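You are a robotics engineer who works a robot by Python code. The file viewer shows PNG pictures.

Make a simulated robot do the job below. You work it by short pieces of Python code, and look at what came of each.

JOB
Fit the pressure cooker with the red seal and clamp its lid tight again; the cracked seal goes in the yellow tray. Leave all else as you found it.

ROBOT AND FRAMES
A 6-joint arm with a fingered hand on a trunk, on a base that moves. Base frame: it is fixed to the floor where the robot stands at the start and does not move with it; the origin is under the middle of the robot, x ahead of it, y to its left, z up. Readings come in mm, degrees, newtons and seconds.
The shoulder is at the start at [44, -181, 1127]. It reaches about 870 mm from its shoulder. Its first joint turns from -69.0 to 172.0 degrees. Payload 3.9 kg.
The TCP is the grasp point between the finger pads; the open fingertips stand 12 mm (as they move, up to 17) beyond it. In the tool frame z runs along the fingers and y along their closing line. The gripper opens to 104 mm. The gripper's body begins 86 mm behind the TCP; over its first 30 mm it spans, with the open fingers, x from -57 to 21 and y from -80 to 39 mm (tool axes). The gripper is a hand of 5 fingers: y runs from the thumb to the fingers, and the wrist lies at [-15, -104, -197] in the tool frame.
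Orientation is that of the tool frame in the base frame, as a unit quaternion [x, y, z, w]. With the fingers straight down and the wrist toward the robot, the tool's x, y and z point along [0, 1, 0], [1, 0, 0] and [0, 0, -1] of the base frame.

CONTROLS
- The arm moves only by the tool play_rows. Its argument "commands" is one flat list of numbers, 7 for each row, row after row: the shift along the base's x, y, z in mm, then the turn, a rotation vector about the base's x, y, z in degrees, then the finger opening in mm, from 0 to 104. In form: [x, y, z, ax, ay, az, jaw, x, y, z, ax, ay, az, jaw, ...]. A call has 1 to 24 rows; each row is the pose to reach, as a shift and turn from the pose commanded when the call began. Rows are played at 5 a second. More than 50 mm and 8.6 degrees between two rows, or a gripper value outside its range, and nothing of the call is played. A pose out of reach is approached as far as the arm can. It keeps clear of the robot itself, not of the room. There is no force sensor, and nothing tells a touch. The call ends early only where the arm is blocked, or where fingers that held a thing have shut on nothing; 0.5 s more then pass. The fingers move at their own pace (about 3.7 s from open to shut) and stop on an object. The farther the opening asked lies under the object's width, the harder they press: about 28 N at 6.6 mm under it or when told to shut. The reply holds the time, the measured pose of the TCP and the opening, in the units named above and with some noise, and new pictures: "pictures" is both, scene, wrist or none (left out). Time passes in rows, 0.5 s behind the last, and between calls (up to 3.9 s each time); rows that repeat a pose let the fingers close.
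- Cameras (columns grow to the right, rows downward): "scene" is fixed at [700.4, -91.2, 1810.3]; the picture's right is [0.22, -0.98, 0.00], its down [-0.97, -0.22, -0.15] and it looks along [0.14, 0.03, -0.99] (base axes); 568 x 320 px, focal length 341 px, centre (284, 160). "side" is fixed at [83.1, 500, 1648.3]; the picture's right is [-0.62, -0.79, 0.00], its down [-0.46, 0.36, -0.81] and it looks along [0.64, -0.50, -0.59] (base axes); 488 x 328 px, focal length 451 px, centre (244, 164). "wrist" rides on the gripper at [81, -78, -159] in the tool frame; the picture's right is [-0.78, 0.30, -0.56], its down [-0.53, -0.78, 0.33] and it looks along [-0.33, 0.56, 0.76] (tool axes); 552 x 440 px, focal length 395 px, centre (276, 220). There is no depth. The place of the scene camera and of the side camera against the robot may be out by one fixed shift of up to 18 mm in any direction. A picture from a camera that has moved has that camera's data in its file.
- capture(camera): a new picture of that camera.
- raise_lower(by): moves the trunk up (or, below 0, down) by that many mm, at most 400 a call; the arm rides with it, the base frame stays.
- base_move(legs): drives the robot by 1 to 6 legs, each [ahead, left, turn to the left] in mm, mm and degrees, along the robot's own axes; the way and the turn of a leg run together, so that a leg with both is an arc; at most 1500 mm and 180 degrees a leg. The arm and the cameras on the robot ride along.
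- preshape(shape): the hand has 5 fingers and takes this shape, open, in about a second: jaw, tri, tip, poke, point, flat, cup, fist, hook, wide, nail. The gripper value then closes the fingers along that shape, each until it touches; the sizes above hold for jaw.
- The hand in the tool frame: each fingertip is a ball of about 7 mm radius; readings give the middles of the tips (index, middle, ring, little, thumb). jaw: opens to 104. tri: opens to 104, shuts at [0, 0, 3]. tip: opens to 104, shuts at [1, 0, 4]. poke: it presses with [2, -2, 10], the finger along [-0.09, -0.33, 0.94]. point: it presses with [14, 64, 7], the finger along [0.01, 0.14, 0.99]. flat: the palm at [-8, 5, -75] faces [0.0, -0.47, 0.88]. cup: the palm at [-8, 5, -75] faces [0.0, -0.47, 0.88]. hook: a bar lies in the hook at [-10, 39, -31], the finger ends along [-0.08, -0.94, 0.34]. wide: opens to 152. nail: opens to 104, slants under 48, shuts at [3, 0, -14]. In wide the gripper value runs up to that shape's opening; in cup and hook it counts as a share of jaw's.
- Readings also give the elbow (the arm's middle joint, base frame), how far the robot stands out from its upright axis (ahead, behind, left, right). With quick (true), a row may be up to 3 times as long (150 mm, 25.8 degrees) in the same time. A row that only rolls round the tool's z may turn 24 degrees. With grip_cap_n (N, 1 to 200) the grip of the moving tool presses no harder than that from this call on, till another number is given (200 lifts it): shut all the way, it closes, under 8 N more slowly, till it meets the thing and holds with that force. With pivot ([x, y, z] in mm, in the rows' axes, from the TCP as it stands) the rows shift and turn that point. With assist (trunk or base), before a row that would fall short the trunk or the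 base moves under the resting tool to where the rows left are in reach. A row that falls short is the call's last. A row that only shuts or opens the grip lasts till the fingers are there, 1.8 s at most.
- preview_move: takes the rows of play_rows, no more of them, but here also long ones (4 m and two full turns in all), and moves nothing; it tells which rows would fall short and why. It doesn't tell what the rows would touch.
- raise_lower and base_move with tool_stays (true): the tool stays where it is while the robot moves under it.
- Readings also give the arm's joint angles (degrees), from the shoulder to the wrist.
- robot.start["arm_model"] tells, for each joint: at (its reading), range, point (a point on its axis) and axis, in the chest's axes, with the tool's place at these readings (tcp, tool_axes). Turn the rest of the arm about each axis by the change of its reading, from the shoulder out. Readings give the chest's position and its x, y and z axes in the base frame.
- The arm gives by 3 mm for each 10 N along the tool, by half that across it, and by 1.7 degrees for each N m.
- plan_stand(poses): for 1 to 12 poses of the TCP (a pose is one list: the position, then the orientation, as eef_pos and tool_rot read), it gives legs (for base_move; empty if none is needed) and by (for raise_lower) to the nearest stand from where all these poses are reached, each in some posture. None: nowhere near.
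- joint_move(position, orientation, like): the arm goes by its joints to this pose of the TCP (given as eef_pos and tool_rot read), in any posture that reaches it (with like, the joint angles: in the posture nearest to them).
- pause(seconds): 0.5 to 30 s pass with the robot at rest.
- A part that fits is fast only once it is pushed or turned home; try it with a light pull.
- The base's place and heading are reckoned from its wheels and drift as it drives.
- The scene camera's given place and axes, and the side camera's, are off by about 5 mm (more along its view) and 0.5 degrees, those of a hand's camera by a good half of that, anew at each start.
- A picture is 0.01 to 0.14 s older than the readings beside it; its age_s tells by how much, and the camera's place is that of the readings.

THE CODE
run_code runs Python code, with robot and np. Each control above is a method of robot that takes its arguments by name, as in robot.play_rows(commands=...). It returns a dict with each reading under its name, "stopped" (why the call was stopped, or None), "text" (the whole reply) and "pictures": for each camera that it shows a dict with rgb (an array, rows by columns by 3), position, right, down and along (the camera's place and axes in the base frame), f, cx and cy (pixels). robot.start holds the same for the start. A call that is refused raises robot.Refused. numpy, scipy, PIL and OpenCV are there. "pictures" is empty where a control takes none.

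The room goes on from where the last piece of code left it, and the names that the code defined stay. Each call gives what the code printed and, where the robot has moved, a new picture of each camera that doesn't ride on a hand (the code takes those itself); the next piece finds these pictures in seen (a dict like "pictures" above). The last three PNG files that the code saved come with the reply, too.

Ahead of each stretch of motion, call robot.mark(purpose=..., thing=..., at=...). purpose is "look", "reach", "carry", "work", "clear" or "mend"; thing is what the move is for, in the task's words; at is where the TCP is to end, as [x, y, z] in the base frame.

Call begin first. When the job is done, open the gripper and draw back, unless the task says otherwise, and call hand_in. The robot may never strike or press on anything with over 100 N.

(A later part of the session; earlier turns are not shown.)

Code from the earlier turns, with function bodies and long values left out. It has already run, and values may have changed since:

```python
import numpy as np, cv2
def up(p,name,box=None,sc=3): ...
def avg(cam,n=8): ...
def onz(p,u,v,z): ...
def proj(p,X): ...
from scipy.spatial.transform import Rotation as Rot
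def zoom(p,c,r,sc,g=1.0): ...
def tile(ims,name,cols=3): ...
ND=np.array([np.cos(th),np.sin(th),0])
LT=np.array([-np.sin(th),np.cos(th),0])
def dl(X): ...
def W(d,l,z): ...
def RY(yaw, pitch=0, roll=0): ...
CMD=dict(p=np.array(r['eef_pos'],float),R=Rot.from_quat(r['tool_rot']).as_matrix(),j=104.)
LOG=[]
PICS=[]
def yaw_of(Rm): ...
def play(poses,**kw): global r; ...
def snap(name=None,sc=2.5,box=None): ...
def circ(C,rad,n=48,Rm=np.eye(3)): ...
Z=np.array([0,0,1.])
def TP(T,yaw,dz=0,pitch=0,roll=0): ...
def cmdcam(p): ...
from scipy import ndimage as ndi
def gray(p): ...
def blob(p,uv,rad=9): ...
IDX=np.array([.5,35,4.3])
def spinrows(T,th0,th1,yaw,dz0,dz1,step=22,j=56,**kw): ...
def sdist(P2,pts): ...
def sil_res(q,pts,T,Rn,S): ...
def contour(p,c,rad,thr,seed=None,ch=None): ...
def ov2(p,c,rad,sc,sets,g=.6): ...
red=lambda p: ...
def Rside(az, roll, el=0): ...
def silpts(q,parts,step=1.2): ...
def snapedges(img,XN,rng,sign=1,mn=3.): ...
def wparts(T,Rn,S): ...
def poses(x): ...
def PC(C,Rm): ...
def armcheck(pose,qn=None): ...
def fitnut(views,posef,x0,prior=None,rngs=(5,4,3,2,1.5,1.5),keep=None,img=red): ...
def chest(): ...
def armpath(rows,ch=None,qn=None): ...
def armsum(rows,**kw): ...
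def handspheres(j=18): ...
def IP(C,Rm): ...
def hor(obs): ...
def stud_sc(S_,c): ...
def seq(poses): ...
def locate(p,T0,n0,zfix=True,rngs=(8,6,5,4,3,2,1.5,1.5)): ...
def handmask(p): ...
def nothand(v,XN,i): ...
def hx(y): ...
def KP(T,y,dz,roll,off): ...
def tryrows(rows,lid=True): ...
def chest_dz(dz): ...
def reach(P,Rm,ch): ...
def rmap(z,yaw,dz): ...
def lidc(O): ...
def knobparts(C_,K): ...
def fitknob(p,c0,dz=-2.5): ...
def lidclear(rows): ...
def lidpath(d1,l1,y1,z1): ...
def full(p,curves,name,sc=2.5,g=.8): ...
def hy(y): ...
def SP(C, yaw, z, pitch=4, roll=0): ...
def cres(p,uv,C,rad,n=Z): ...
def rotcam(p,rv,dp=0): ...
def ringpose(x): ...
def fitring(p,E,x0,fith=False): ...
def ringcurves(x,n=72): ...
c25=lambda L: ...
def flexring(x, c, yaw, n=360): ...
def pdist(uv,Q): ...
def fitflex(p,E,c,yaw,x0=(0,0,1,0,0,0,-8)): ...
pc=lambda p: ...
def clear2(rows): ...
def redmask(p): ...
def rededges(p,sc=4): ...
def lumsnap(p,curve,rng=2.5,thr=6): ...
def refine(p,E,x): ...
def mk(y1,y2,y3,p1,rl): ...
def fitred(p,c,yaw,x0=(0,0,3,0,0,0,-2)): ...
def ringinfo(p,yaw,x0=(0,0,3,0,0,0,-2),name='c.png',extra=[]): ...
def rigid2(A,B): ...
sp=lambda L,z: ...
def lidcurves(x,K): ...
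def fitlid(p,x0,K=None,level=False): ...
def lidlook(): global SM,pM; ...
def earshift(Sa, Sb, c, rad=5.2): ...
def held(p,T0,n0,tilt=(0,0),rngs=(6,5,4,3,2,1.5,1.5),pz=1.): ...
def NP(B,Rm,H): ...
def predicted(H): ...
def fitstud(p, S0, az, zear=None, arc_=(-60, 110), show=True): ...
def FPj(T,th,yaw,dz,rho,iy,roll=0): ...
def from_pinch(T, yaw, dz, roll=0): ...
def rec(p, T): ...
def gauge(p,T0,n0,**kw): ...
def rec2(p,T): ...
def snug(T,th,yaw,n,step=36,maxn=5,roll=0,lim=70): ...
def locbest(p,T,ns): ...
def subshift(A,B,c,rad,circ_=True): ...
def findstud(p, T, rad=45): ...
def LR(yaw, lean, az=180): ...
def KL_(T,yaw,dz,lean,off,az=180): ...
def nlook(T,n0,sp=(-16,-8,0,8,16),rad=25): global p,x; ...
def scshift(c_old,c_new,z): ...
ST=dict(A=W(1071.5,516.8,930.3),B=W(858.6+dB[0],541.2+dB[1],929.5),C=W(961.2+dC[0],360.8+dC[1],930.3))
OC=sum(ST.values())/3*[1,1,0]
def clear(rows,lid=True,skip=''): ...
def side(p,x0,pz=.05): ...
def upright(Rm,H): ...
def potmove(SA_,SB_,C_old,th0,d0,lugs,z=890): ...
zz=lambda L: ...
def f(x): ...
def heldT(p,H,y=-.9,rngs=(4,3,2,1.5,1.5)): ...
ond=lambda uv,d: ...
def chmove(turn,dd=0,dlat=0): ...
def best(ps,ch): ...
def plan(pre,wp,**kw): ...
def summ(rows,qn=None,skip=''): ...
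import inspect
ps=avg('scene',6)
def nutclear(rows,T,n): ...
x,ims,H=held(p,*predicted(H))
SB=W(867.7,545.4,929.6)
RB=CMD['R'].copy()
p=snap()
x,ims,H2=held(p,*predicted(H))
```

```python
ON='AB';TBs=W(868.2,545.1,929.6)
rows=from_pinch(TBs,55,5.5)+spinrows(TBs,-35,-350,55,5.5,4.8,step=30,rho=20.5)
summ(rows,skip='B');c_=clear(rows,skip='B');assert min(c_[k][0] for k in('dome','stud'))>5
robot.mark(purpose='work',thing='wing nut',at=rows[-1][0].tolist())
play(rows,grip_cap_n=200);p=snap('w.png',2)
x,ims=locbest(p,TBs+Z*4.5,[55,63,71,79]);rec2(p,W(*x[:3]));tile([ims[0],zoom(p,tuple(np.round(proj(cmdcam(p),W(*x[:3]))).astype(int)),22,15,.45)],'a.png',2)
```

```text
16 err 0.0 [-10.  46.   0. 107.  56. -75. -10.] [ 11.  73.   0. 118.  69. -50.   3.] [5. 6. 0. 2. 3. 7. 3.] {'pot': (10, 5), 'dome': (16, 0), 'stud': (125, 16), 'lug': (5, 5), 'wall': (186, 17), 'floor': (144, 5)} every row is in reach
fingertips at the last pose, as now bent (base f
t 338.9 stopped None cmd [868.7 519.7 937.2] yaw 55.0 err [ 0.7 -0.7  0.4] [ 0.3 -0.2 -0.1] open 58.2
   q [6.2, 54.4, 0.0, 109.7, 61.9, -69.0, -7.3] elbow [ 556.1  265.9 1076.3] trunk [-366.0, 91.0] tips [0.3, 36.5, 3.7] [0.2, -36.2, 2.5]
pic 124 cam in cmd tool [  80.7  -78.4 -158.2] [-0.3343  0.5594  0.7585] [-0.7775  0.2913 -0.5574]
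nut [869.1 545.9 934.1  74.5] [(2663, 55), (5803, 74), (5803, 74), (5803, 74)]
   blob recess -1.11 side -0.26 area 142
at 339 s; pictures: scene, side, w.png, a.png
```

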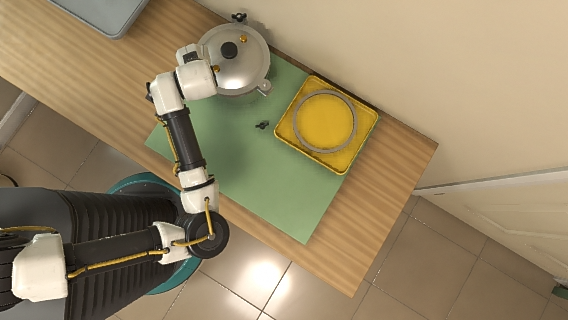

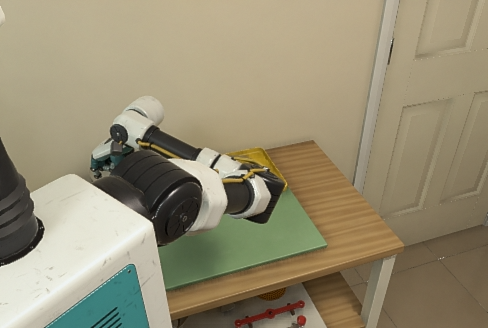

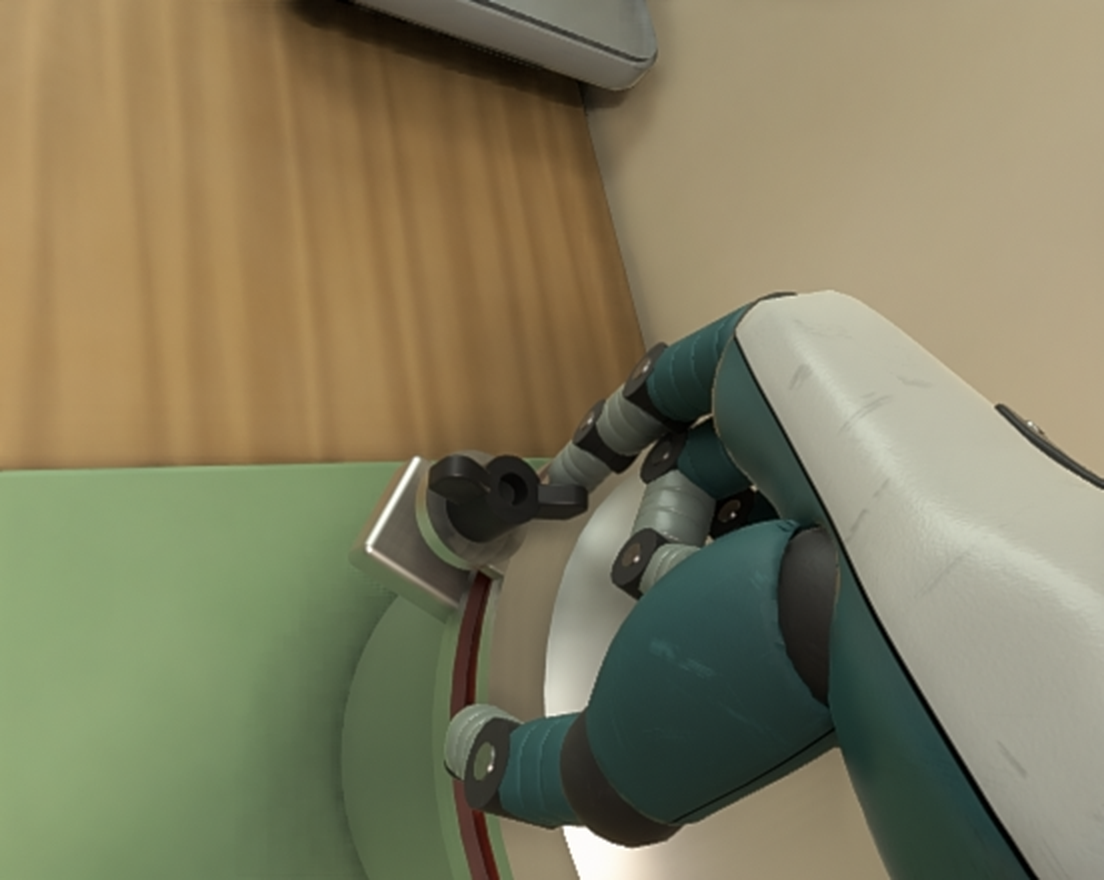

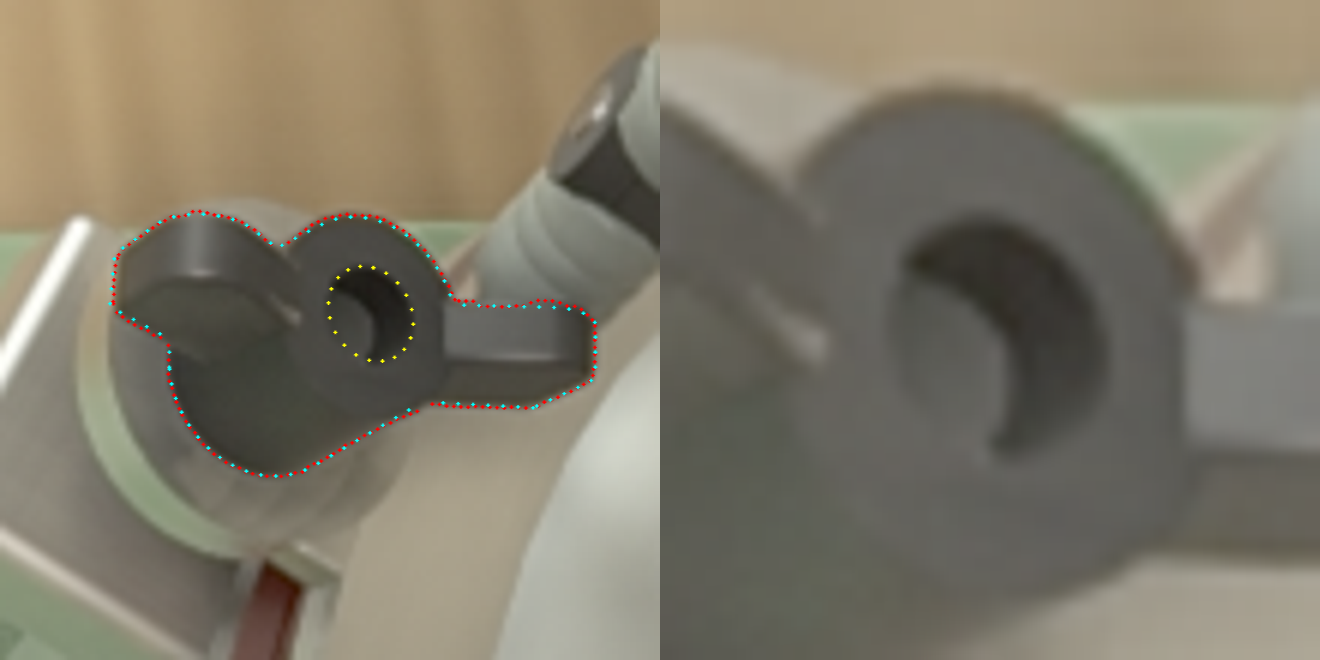

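```python
def crescent(p,T,plot=False):
    v=cmdcam(p);uv=proj(v,T);d=proj(v,T+Z)-uv;u=d/np.linalg.norm(d);n_=np.array([-u[1],u[0]]);g=gray(p);s=np.arange(-7,12,.1)
    pr=np.mean([ndi.map_coordinates(g,[(uv+o*n_)[1]+s*u[1],(uv+o*n_)[0]+s*u[0]],order=3) for o in(-1.5,-.75,0,.75,1.5)],0);gr=ndi.gaussian_filter1d(pr,4,order=1)
    i1=np.argmax(np.where((s>4)&(s<10),gr,-9));i0=np.argmin(np.where((s<s[i1])&(s>-5),gr,9));w=(s[i1]-s[i0])/np.linalg.norm(d);print('   crescent %.2f mm (%.1f..%.1f px)'%(w,s[i0],s[i1]));return w
crescent(p,W(*x[:3]));crescent(PICS[123],W(868.6,545.4,935.0));v=cmdcam(PICS[89]);crescent(PICS[89],onz(v,274-22+292/15-.5,290-22+448/15-.5,936))
```

```text
crescent 5.81 mm (-0.4..6.4 px)
   crescent 6.98 mm (-3.0..6.3 px)
   crescent 7.11 mm (-1.2..7.6 px)
at 339 s; pictures: none, as the robot has not moved
```

```python
TBs=W(868.7,545.5,929.6)
def chk(T,dz,th,sp=(55,63,71,79,87)):
    global p,x
    p=snap();x,ims=locbest(p,T+Z*dz,[(th+s_)%180 for s_ in sp]);w=crescent(p,W(*x[:3]));lag=(x[3]-th)%180;print('=> lag %.1f'%lag,'shift',dl(W(*x[:3])-T)[:2])
    tile([ims[0],zoom(p,tuple(np.round(proj(cmdcam(p),W(*x[:3]))).astype(int)),22,15,.45)],'a.png',2);return lag
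dz=4.5
for k in range(2):
    play(spinrows(TBs,10,-350,55,dz,dz-1.25,step=30,rho=20.5));dz-=1.25
    if chk(TBs,dz,10)>68.5:break
print(k+2,'turns');up(p,'w.png',None,2)
```

```text
t 344.7 stopped None cmd [869.2 520.1 935.6] yaw 55.0 err [-0.6  0.1  0.5] [ 0.3 -0.2 -0.1] open 57.1
   q [6.6, 53.7, 0.0, 109.4, 61.5, -69.4, -7.7] elbow [ 555.1  267.7 1071.6] trunk [-366.0, 91.0] tips [-0.4, 37.3, 2.4] [0.2, -36.2, 2.5]
pic 125 cam in cmd tool [  81.5  -78.6 -158.1] [-0.335   0.5581  0.7591] [-0.7777  0.2909 -0.5572]
nut [868.5 545.9 932.8  79.4] [(5661, 79), (5662, 79), (5661, 79), (5662, 79), (3036, 93)]
   crescent 4.61 mm (1.0..6.4 px)
=> lag 69.4 shift [-0.2  0.4]
2 turns
at 345 s; pictures: scene, side, a.png, w.png
```

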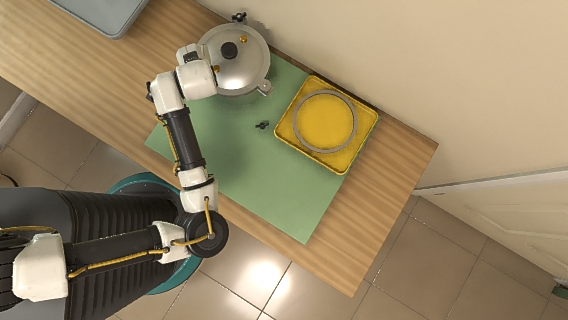

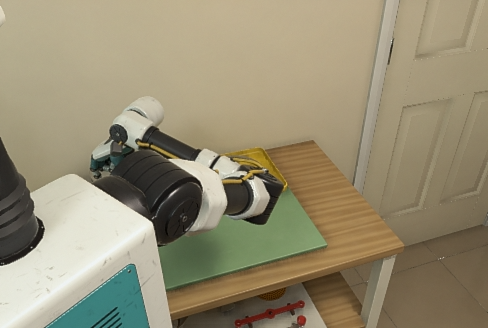

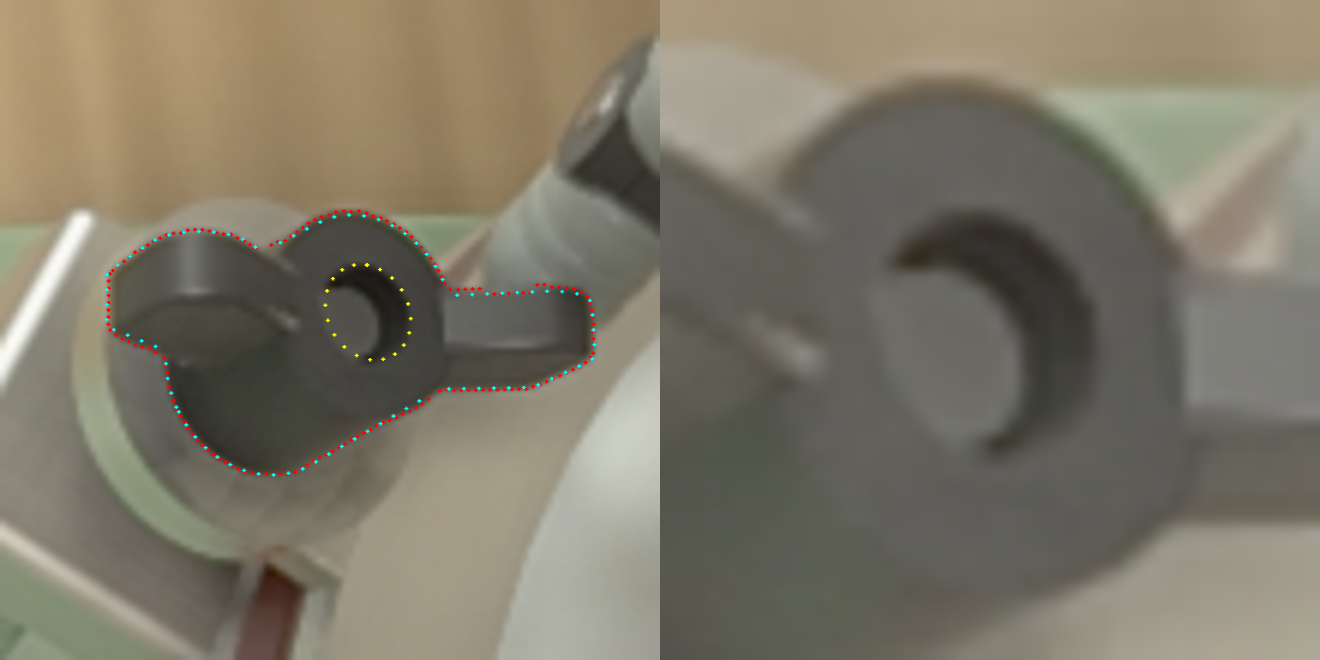

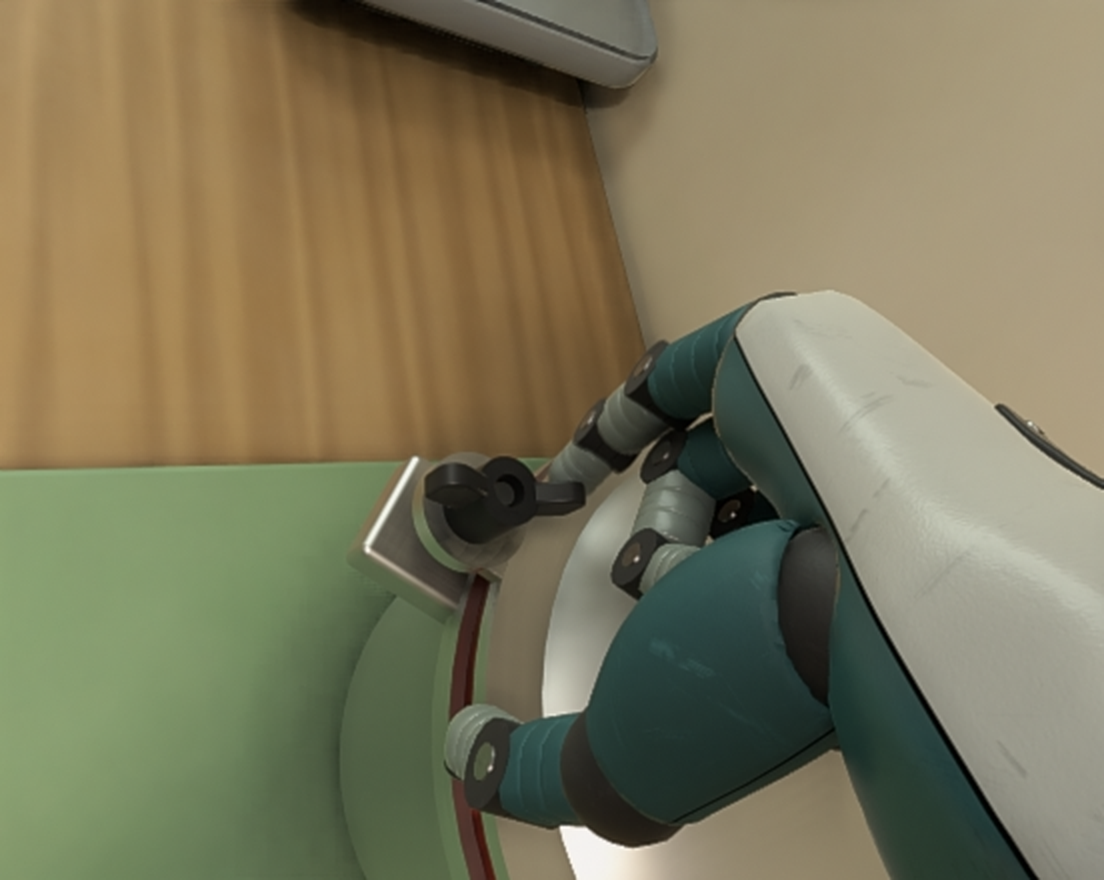

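```python
for c,rr in LOG:
    if 252<rr['time']<290 or rr['time']>334:
        print(rr['time'],dl(c['p']),round(yaw_of(c['R'])),c['j'],'err',dl(np.array(rr['eef_pos'])-c['p']),Rot.from_matrix(Rot.from_quat(rr['tool_rot']).as_matrix()@c['R'].T).as_rotvec(degrees=True).round(1),rr['fingertips'][0],rr['fingertips'][4])
tile([zoom(PICS[124],(230,280),55,6,.7),zoom(PICS[125],(230,280),55,6,.7)],'a.png',2)
```

```text
252.7 [1067.   536.8  930.9] -30 0 err [0.  1.2 1.4] [-0.2 -0.3 -0.1] [1.5, 10.1, 4.0] [-0.1, -16.5, 2.4]
259.4 [1044.4  573.5  936.8] -30 56 err [1.7 0.3 0.3] [-0.1 -0.  -0.1] [0.0, 35.4, 3.5] [-0.5, -34.8, 2.7]
263.6 [1023.9  538.   934.6] -30 56 err [-0.9 -1.  -0.3] [-0.2 -0.2 -0.3] [-1.2, 35.8, 4.1] [1.3, -35.4, 3.1]
266.4 [1052.2  546.4  933.6] -30 56 err [1.  1.  0.9] [-0.2 -0.2 -0.1] [-0.3, 35.4, 4.4] [0.3, -35.4, 3.1]
267.9 [1042.9  538.5  933.5] -30 56 err [-0.6 -1.1  0. ] [-0.1 -0.1 -0.1] [-0.6, 35.0, 4.1] [1.2, -35.7, 3.2]
269.2 [1031.1  537.5  933.4] -30 56 err [-1.3  0.1  0. ] [-0.2 -0.2 -0.1] [0.8, 35.2, 4.3] [1.2, -35.7, 3.2]
270.2 [1020.4  543.1  933.3] -30 56 err [ 0.4 -0.4  0.3] [-0.2 -0.2 -0.1] [-1.1, 34.6, 4.9] [0.2, -36.4, 2.3]
271.2 [1015.1  554.   933.3] -30 56 err [0.  0.7 1.1] [-0.2 -0.2 -0.3] [0.2, 34.5, 3.6] [0.2, -36.4, 2.3]
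272.3 [1017.2  565.8  933.3] -30 56 err [-0.3 -0.8 -0.3] [-0.1 -0.1 -0.3] [0.1, 34.6, 3.9] [0.2, -36.4, 2.3]
273.9 [1025.9  574.2  933.3] -30 56 err [-1.6  0.8 -0.1] [-0.2 -0.2 -0.1] [0.1, 34.6, 3.9] [0.2, -36.4, 2.3]
275.4 [1039.8  575.4  933.3] -30 56 err [ 0.5 -1.4 -0.1] [-0.2 -0.2 -0.3] [-1.2, 32.2, 4.2] [0.2, -36.4, 2.3]
276.7 [1051.   567.   933.3] -30 56 err [ 0.9  2.3 -0.2] [-0.1 -0.3  0.1] [1.1, 34.7, 4.1] [-0.5, -34.2, 3.4]
278.1 [1053.6  553.3  933.3] -30 56 err [ 2.1  0.7 -0.1] [-0.1 -0.3  0.2] [0.4, 36.8, 3.8] [0.5, -36.5, 2.5]
279.5 [1046.4  541.3  933.3] -30 56 err [2.  1.6 0.5] [-0.1 -0.5  0.5] [0.1, 38.5, 4.0] [0.5, -36.5, 2.5]
281.8 [1069.7  514.9  951.6] 37 25 err [-1.4 -1.1 -0.2] [ 0.1 -0.4 -0. ] [0.8, 19.0, 3.7] [-0.4, -20.8, 2.7]
283.6 [1070.4  519.4  933.1] 3 25 err [-0.5 -1.8  0.5] [-0.1 -0.1 -0.1] [1.3, 14.7, 3.4] [-4.0, -17.8, 2.1]
284.9 [1071.6  520.   933.1] -15 25 err [ 0.3 -1.2 -0.2] [-0.1 -0.1 -0.5] [0.5, 16.5, 2.7] [-4.4, -19.5, 2.3]
286.0 [1072.7  519.3  933. ] -34 25 err [-0.8 -0.5  0.5] [-0.2 -0.2 -0.1] [0.1, 16.9, 3.7] [-5.2, -18.6, 2.7]
334.4 [869.3 545.3 927.7] 55 0 err [-0.1 -1.3  1.4] [ 0.2 -0.4 -0.1] [1.1, 12.4, 3.7] [-0.3, -14.2, 3.0]
338.9 [868.7 519.7 937.2] 55 56 err [ 0.7 -0.7  0.4] [ 0.3 -0.2 -0.1] [0.3, 36.5, 3.7] [0.2, -36.2, 2.5]
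344.7 [869.2 520.1 935.6] 55 56 err [-0.6  0.1  0.5] [ 0.3 -0.2 -0.1] [-0.4, 37.3, 2.4] [0.2, -36.2, 2.5]
at 345 s; pictures: a.png
```

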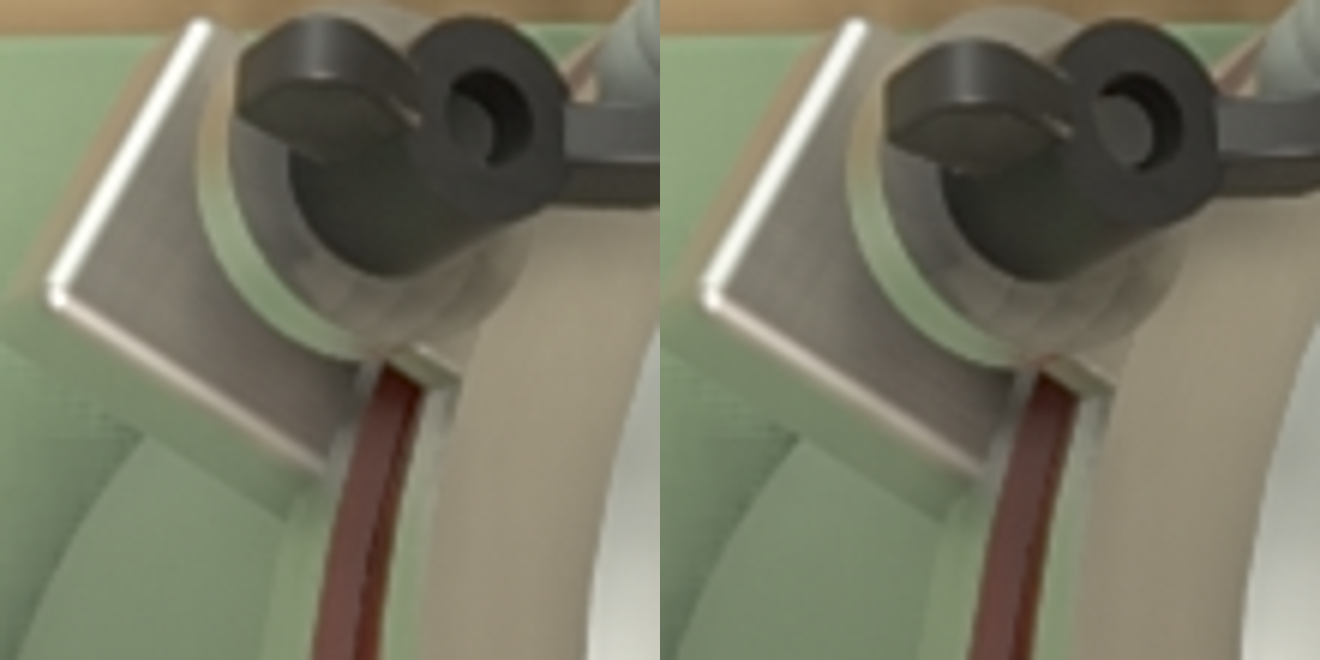

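```python
play(spinrows(TBs,10,-250,55,3.25,2.35,step=30,rho=20.5))
lag=chk(TBs,2.35,110);up(p,'w.png',None,2)
```

```text
t 351.5 stopped None cmd [842.  535.8 934.8] yaw 55.0 err [ 0.3  0.4 -1. ] [ 0.2 -0.2 -0. ] open 56.7
   q [2.5, 53.8, 0.0, 115.8, 58.4, -68.8, -2.3] elbow [ 544.4  262.8 1065. ] trunk [-366.0, 91.0] tips [0.6, 35.0, 3.6] [0.2, -36.2, 2.5]
pic 126 cam in cmd tool [  81.6  -79.1 -158.3] [-0.3319  0.5604  0.7588] [-0.7776  0.2928 -0.5564]
nut [868.6 545.1 932.  168.8] [(3744, 169), (3744, 169), (3743, -11), (3743, -11), (1967, 10)]
   crescent 3.19 mm (1.6..5.5 px)
=> lag 58.8 shift [-0.1 -0.4]
at 352 s; pictures: scene, side, a.png, w.png
```

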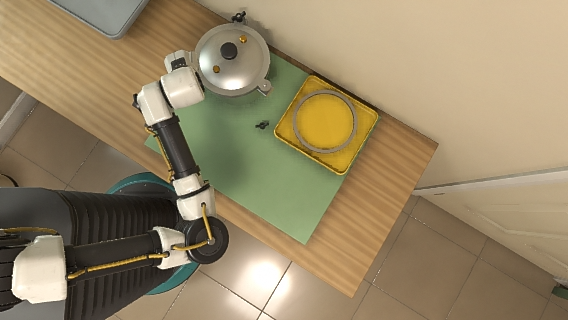

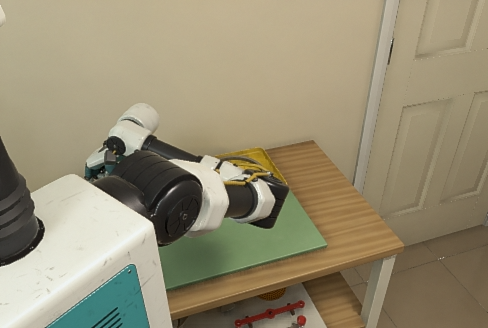

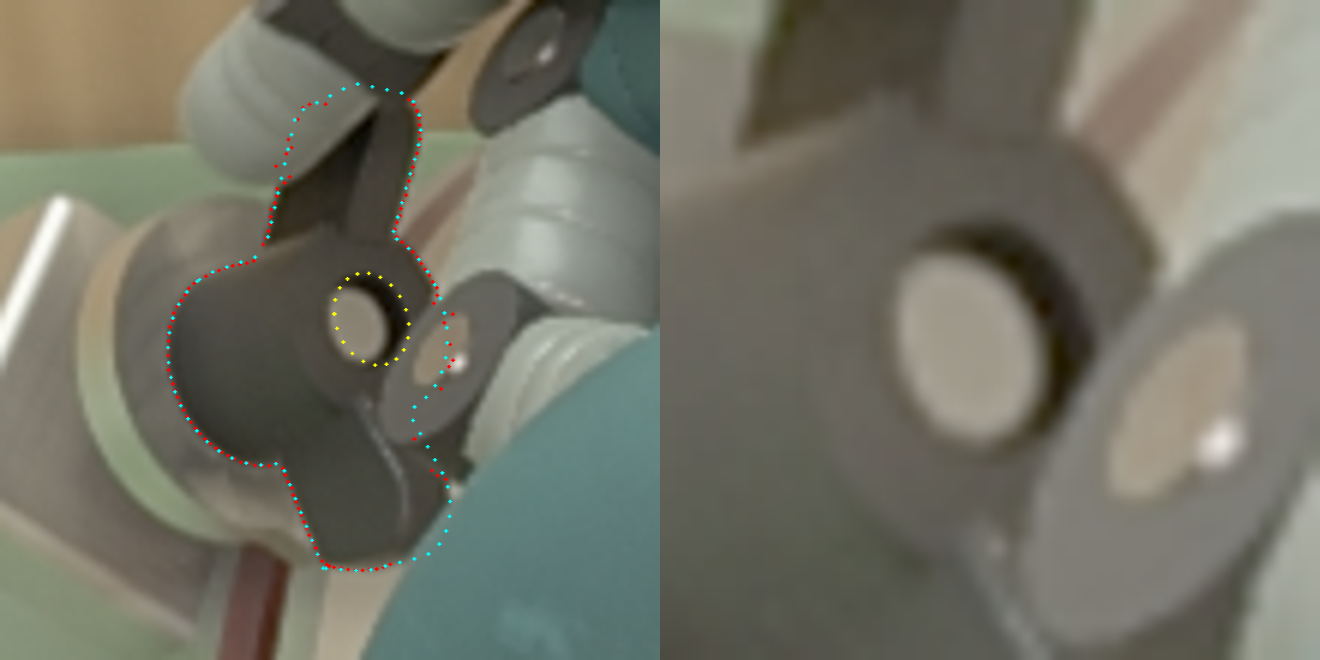

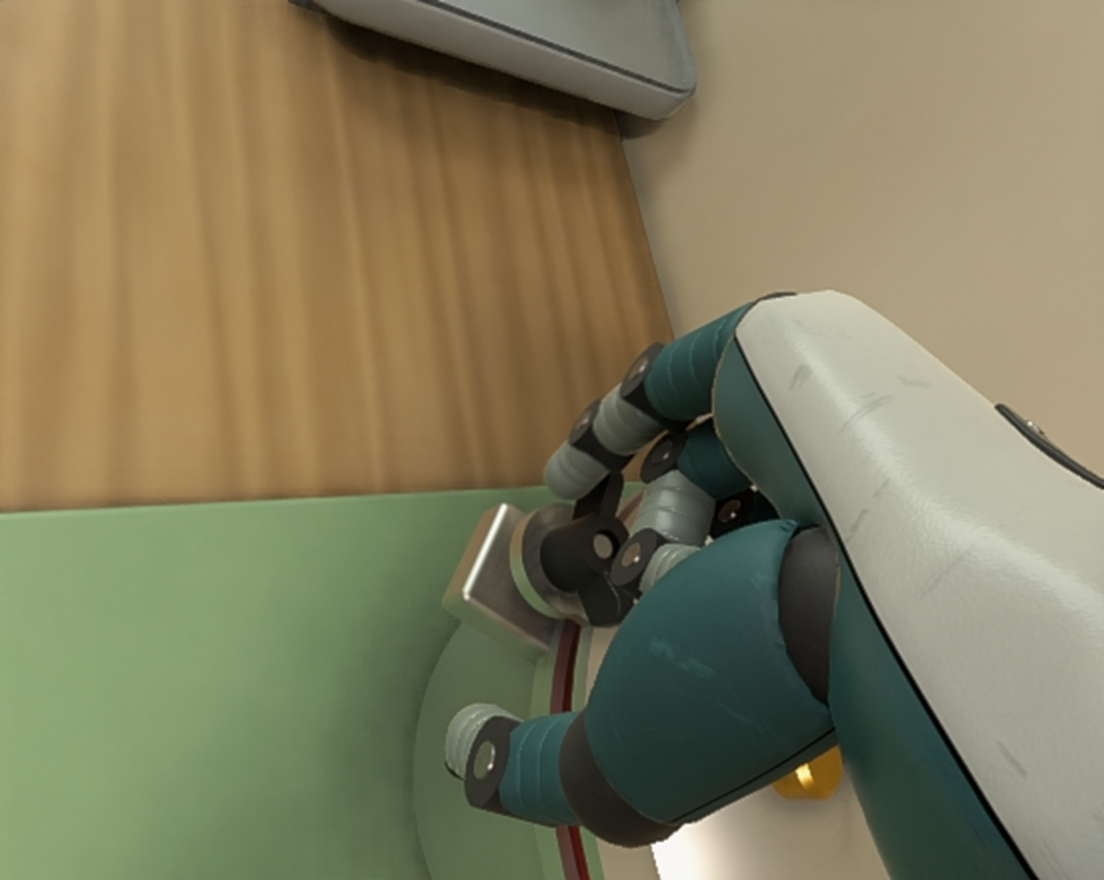

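```python
play(spinrows(TBs,110,-350,55,2.35,.8,step=30,rho=20.5))
lag=chk(TBs,.8,10);rec2(p,W(*x[:3]));up(p,'w.png',None,2)
```

```text
t 359.9 stopped None cmd [869.2 520.1 933.2] yaw 55.0 err [ 0.6  0.9 -0.6] [ 0.2 -0.2 -0.2] open 59.6
   q [6.5, 53.5, 0.0, 109.3, 61.2, -69.3, -7.8] elbow [ 554.8  269.9 1068.7] trunk [-366.0, 91.0] tips [-0.8, 37.1, 3.6] [0.2, -36.2, 2.5]
pic 127 cam in cmd tool [  80.9  -78.7 -158.9] [-0.3355  0.5584  0.7587] [-0.7769  0.2914 -0.5581]
nut [866.7 545.6 930.4  80.6] [(5528, 81), (5533, 81), (5529, 81), (5535, 81), (5534, 81)]
   crescent 1.88 mm (4.2..6.4 px)
=> lag 70.6 shift [-2.   0.1]
   blob recess 0.87 side 0.02 area 99
at 360 s; pictures: scene, side, a.png, w.png
```

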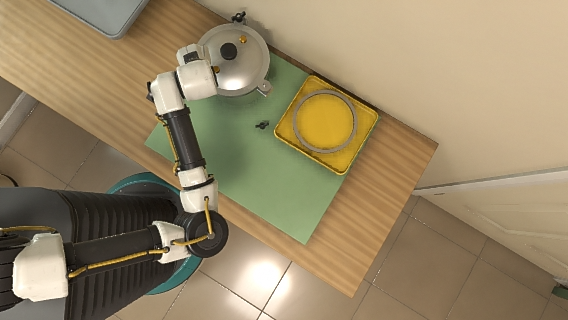

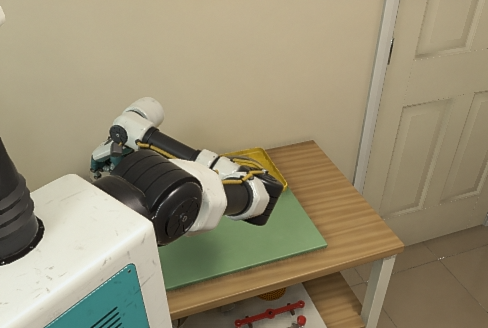

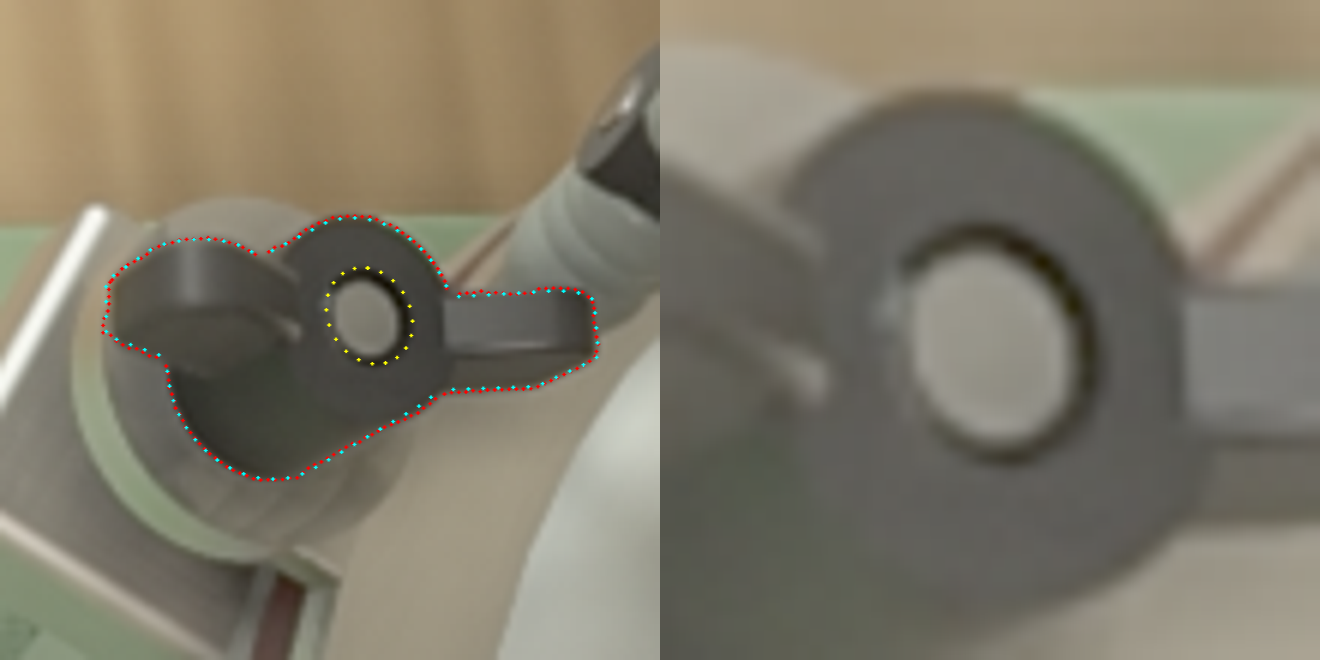

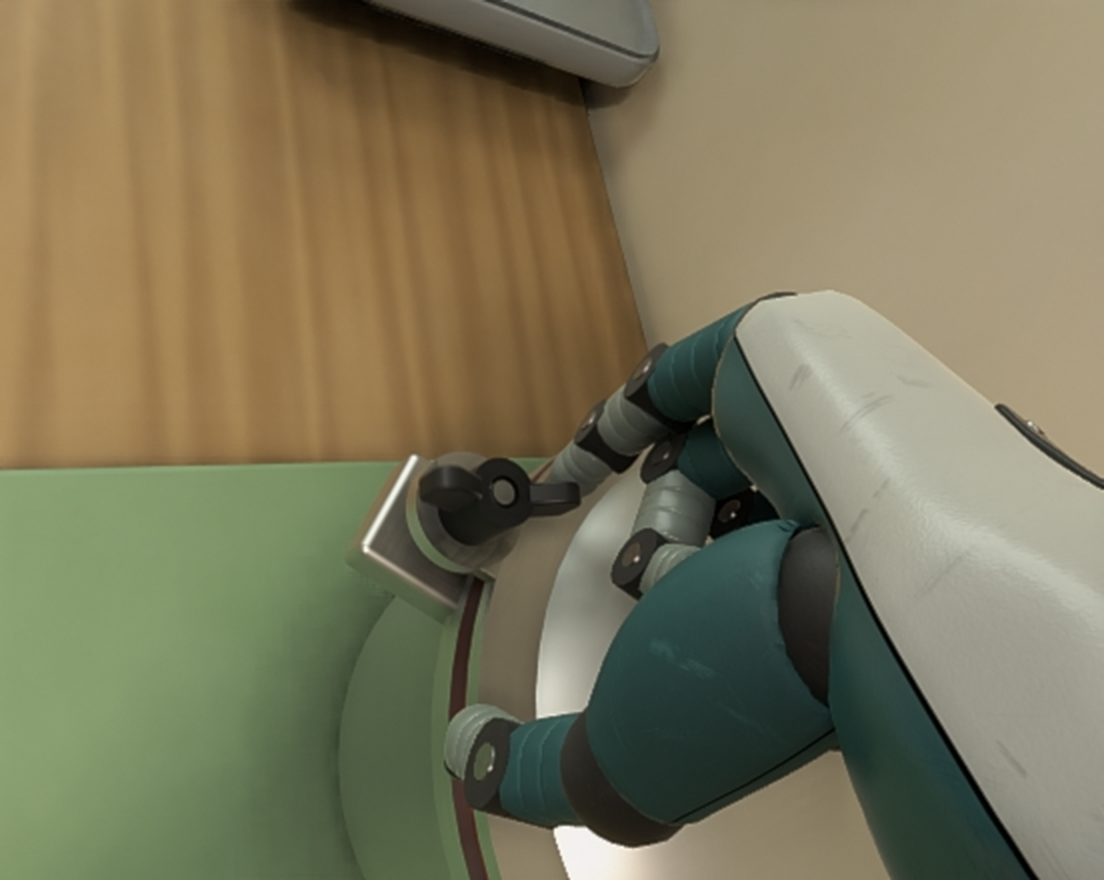

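```python
nB=x[3];TBs=W(x[0],x[1],929.6);ST['B']=TBs
ps2=avg('scene',6)
for nm,c in(('C',(265,87)),('A',(239,17)),('knob',(229,51)),('nutC',(262,125)),('tray',(345,170))):print(nm,subshift(ps,ps2,c,8))
TCn=W(871,325.5,790.5);p0,R0=CMD['p'].copy(),CMD['R'].copy()
rows=plan([],[(p0+Z*35+hy(80)*3,R0,56,20),(W(905,480,1000),RY(57,0,-3),44),(W(955,380,1000),RY(60,0,-4),32),(W(940,285,965),RY(60,0,-4),32),(W(903,290,870),RY(60,0,-2),32),(*TP(TCn,58,22),32,22)],w=8.2)
summ(rows,skip='B');print([v[0].round().astype(int).tolist() for v in armpath(rows)]);print([round(v[1],1) for v in armpath(rows)])
summ(rows+[(*TP(TCn,58,-2),32)],skip='B')
```

```text
C [-0.39 -0.01]
A [-0.57  0.09]
knob [-0.65  0.18]
nutC [-0.    0.02]
tray [ 0.06 -0.08]
16 err 0.0 [ -9.  54.   0.  71.  62. -72. -59.] [ 17.  76.   0. 109. 106. -49.  -7.] [6. 5. 0. 7. 7. 4. 8.] {'pot': (20, 0), 'dome': (23, 0), 'stud': (23, 2), 'lug': (10, 14), 'wall': (114, 17), 'floor': (27, 0)} every row is in reach
fingertips at the last pose, as now bent (base f
[[8, 54, 0, 109, 62, -70, -8], [10, 57, 0, 109, 65, -72, -7], [12, 62, 0, 105, 70, -71, -12], [13, 66, 0, 100, 76, -69, -19], [15, 67, 0, 93, 81, -70, -27], [17, 68, 0, 85, 85, -71, -35], [15, 71, 0, 79, 90, -70, -43], [11, 75, 0, 74, 97, -66, -49], [5, 76, 0, 71, 103, -62, -55], [0, 76, 0, 71, 106, -59, -58], [-3, 74, 0, 71, 106, -56, -59], [-4, 73, 0, 72, 106, -55, -59], [-6, 71, 0, 73, 105, -53, -58], [-7, 69, 0, 75, 103, -51, -57], [-8, 67, 0, 76, 101, -49, -55], [-9, 66, 0, 77, 99, -49, -54]]
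[np.float64(0.0), np.float64(0.0), np.float64(0.0), np.float64(0.0), np.float64(0.0), np.float64(0.0), np.float64(0.0), np.float64(0.0), np.float64(0.0), np.float64(0.0), np.float64(0.0), np.float64(0.0), np.float64(0.0), np.float64(0.0), np.float64(0.0), np.float64(0.0)]
17 err 0.0 [ -9.  54.   0.  71.  62. -72. -59.] [ 17.  76.   0. 109. 106. -49.  -7.] [6. 5. 0. 7. 7. 4. 8.] {'pot': (20, 0), 'dome': (23, 0), 'stud': (23, 2), 'lug': (10, 14), 'wall': (114, 17), 'floor': (3, 0)} every row is in reach
fingertips at the last pose, as now bent (base f
at 360 s; pictures: scene, side
```

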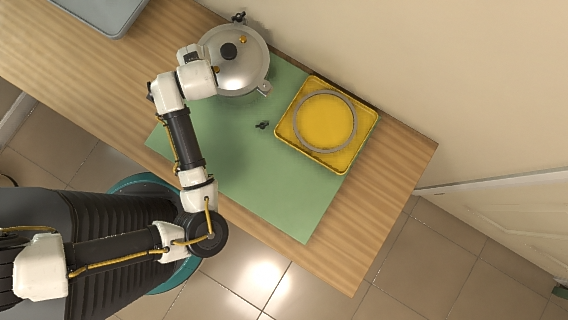

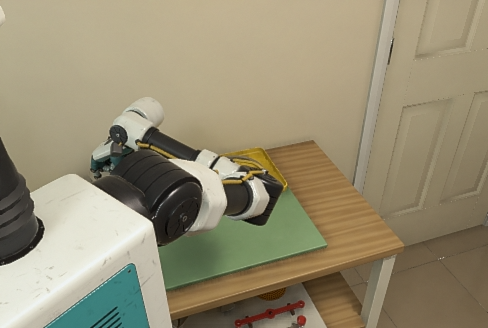

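```python
v=cmdcam(p);azB=np.degrees(np.arctan2(*(dl(TBs)-dl(OC))[1::-1]));azC=np.degrees(np.arctan2(*(dl(ST['C'])-dl(OC))[1::-1]));print(azB,azC)
for z in(888,892):print([[round((onz(v,*uv,z)-TBs)@hy(azB+a_),1) for a_ in(0,90)] for uv in((207,228),(182,278))])
def lugc(rows,S,az):
    out=[]
    for a,b,j in rows:
        Hs=handspheres(max(j,15));X=a+Hs[:,:3]@b.T-S;L=np.c_[X@hy(az),X@hy(az+90),X[:,2]+S[2]-881]
        out.append(int((np.linalg.norm(np.maximum(np.abs(L)-[18,18,10],0),axis=1)-Hs[:,3]).min()))
    return out
print(lugc(rows+[(*TP(TCn,58,-2),32)],ST['C'],azC))
rows=plan([],[(p0+Z*35+hy(80)*3,R0,56,20),(W(905,480,1000),RY(57,0,-3),44),(W(955,380,1000),RY(60,0,-4),32),(W(938,278,965),RY(60,0,-4),32),(W(895,285,865),RY(60,0,-2),32),(*TP(TCn,58,22),32,22)],w=8.2)
summ(rows,skip='B');print(lugc(rows+[(*TP(TCn,58,-2),32)],ST['C'],azC))
```

```text
141.93344809505135 -97.94786877771823
[[np.float64(15.4), np.float64(-17.7)], [np.float64(13.5), np.float64(17.2)]]
[[np.float64(16.2), np.float64(-15.4)], [np.float64(14.4), np.float64(18.8)]]
[144, 151, 138, 119, 103, 95, 86, 72, 49, 25, 14, 9, 11, 18, 7, 6, 7]
16 err 0.0 [ -9.  54.   0.  71.  62. -72. -61.] [ 16.  78.   0. 109. 110. -49.  -7.] [7. 5. 0. 7. 8. 5. 8.] {'pot': (20, 0), 'dome': (22, 0), 'stud': (28, 14), 'lug': (10, 14), 'wall': (115, 17), 'floor': (27, 0)} every row is in reach
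fingertips at the last pose, as now bent (base f
[144, 150, 138, 118, 103, 95, 86, 73, 54, 32, 21, 14, 15, 20, 8, 6, 7]
at 360 s; pictures: scene, side
```

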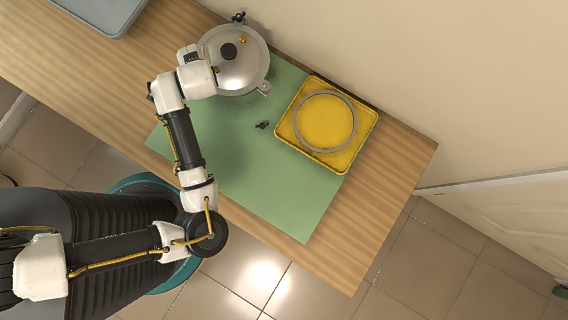

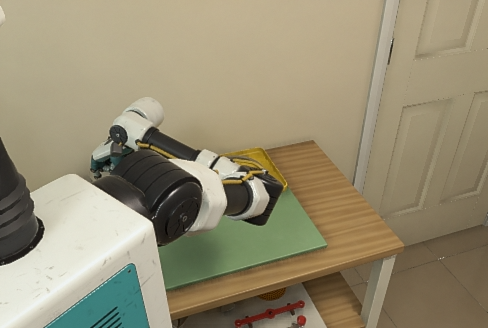

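```python
SC=ST['C']
for yw,pt,ro in((58,0,0),(58,0,-4),(58,3,-4),(52,2,-4),(52,3,-5)):
    rr=[(*TP(TCn,yw,d,pt,ro),32) for d in(40,22,10,-2)];print(yw,pt,ro,lugc(rr,SC,azC),clear(rr)['lug'],best(rr,chest()),'| stud',[best([(*TP(SC,y2,d,pt,ro),0)],chest()) for y2 in(58,64) for d in(30,)])
```

```text
58 0 0 [14, 6, 6, 7] (10, 14) e0 [-5, 61, 0, 72, 95, -51, -57] | stud ['e0 [17, 66, 0, 75, 88, -71, -43]', 'e0 [23, 64, 0, 70, 87, -78, -51]']
58 0 -4 [18, 9, 8, 8] (11, 17) e0 [-10, 63, 0, 77, 94, -45, -55] | stud ['e0 [11, 70, 0, 80, 89, -64, -41]', 'e0 [16, 67, 0, 76, 89, -71, -50]']
58 3 -4 [21, 14, 13, 13] (15, 17) e0 [-11, 64, 0, 76, 100, -42, -60] | stud ['e0 [7, 73, 0, 80, 95, -59, -43]', 'e0 [13, 69, 0, 76, 95, -67, -52]']
52 2 -4 [20, 13, 13, 13] (17, 14) e0 [-15, 64, 0, 81, 93, -37, -47] | stud ['e0 [8, 72, 0, 80, 93, -61, -43]', 'e0 [14, 69, 0, 76, 93, -68, -51]']
52 3 -5 [22, 15, 15, 15] (19, 14) e0 [-16, 65, 0, 82, 94, -34, -48] | stud ['e0 [5, 74, 0, 81, 96, -57, -43]', 'e0 [11, 70, 0, 77, 95, -65, -51]']
at 360 s; pictures: none, as the robot has not moved
```

```python
rows=plan([],[(p0+Z*35+hy(80)*3,R0,56,20),(W(905,480,1000),RY(57,0,-3),44),(W(955,380,1000),RY(60,0,-4),32),(W(938,280,965),RY(60,0,-4),32),(W(896,287,865),RY(60,1,-3),32),(*TP(TCn,58,22,3,-4),32,22)],w=8.2)
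summ(rows,skip='B');lc=lugc(rows,SC,azC);print(lc);assert min(lc)>9
robot.mark(purpose='reach',thing='wing nut',at=TP(TCn,58,-2,3,-4)[0].tolist())
play(rows);p=snap('w.png',2)
x,ims=locbest(p,TCn,[36,44,52]);x,ims=locate(p,W(*x[:3]),x[3]);tile([ims[0],zoom(p,(255,305),82,4,.6)],'a.png',2)
```

```text
16 err 0.0 [-16.  54.   0.  71.  62. -72. -62.] [ 16.  79.   0. 109. 113. -39.  -7.] [7. 5. 0. 7. 8. 6. 8.] {'pot': (20, 0), 'dome': (22, 0), 'stud': (29, 2), 'lug': (17, 17), 'wall': (115, 17), 'floor': (26, 5)} every row is in reach
fingertips at the last pose, as now bent (base f
[144, 150, 138, 119, 103, 95, 86, 73, 53, 31, 19, 14, 16, 24, 14, 14]
t 364.1 stopped None cmd [871.1 325.6 809.6] yaw 58.0 err [ 1.8 -0.2  1.6] [ 0.6 -0.2 -0.1] open 30.9
   q [-17.9, 71.8, 0.0, 81.8, 108.0, -36.6, -57.6] elbow [ 533.3  194.6 1155.5] trunk [-366.0, 91.0] tips [0.2, 23.3, 4.3] [0.1, -24.2, 2.9]
pic 128 cam in cmd tool [  79.9  -79.5 -158.2] [-0.3325  0.5621  0.7574] [-0.7786  0.2893 -0.5567]
nut [868.4 325.4 790.5  43.8] [(4753, 44), (4754, 44), (4754, 44)]
fit [868.4, 325.4, 790.5, 43.8] n [176] med 0.27
   by reported camera [867.8 324.9 790.5]
at 364 s; pictures: scene, side, w.png, a.png
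```

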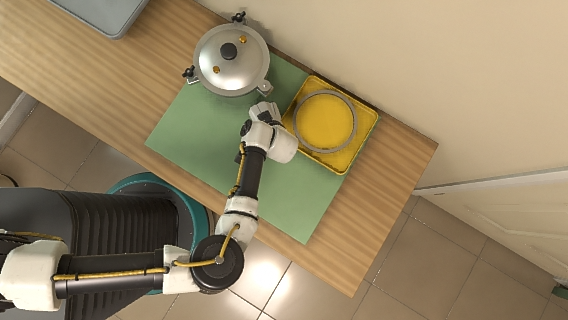

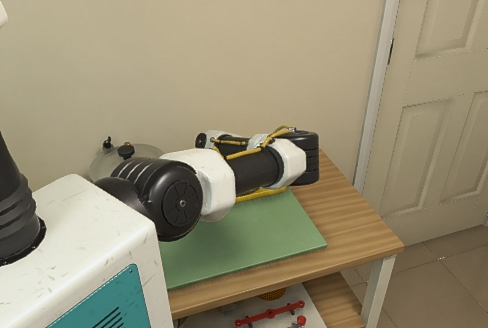

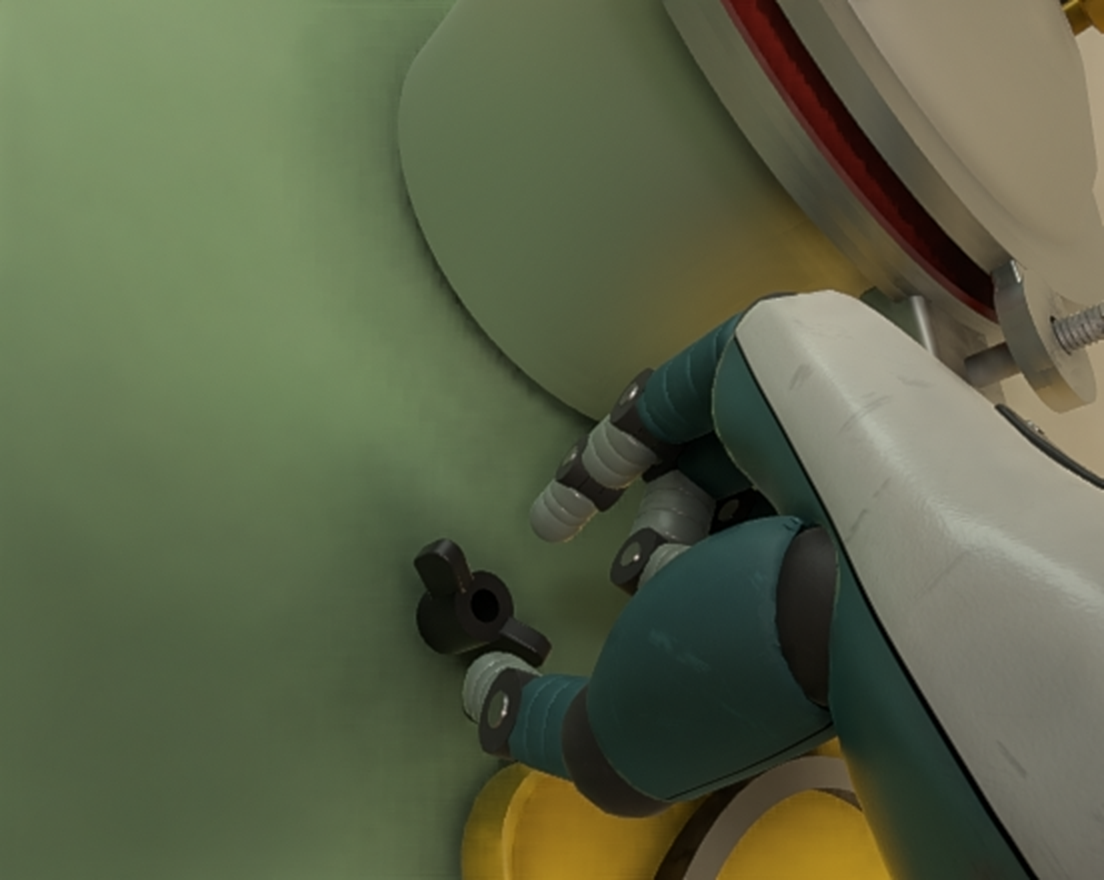

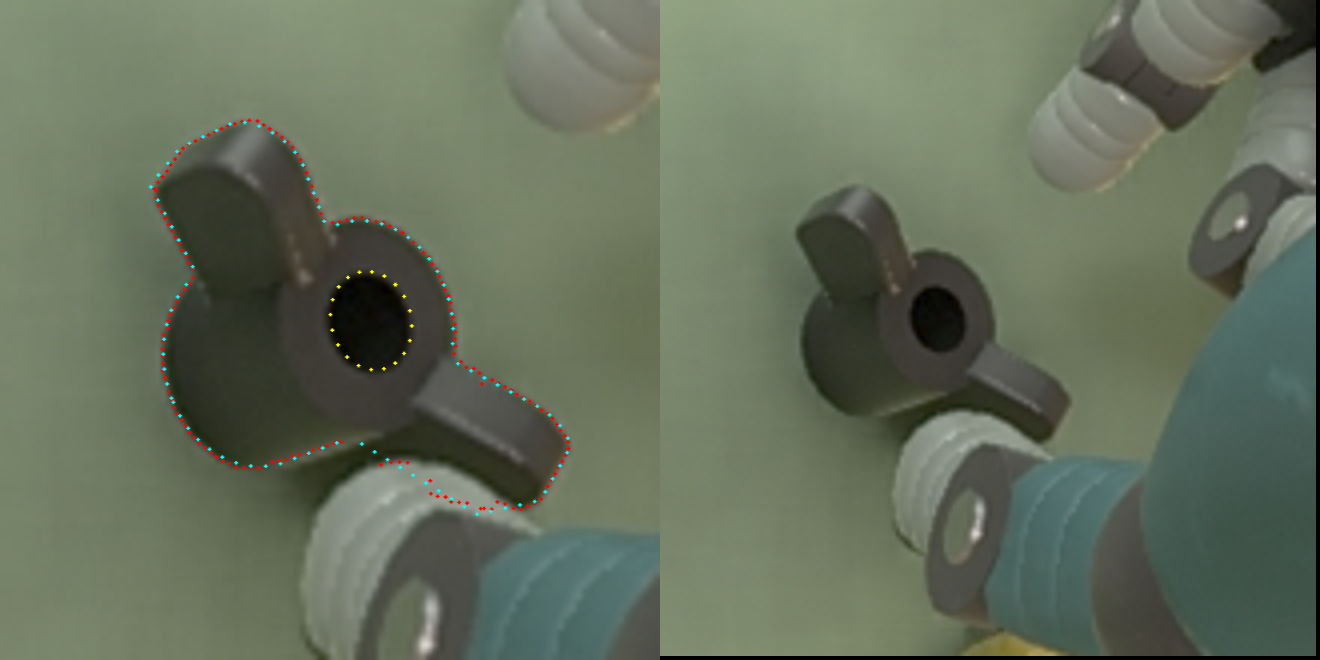

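```python
TCn=W(*x[:3]);nC=x[3];v=cmdcam(p);pC=p
c=proj(v,SC-Z*20);print(c,dl(v['position']))
S=SC.copy()
ims=[ov2(v,(497,165),55,6,[proj(v,circ(np.r_[S[:2],912],16.45,48)),proj(v,circ(np.r_[S[:2],912],4,24)),proj(v,circ(np.r_[S[:2],917],16.45,48)),proj(v,circ(np.r_[S[:2],917],4,24)),proj(v,circ(np.r_[S[:2],890],4,24))],g=.7),zoom(p,(497,165),55,6,.7)]
tile(ims,'a.png',2)
print('px per mm: depth',proj(v,S-Z*15+ND)-proj(v,S-Z*15),'lat',proj(v,S-Z*15+LT)-proj(v,S-Z*15),'z',proj(v,S-Z*14)-proj(v,S-Z*15))
```

```text
[526.70851675 179.82298582] [748.2 301.3 958.7]
px per mm: depth [0.76572316 0.32652063] lat [-0.83466354 -2.07143084] z [ 2.51773115 -0.95458971]
at 364 s; pictures: a.png
```

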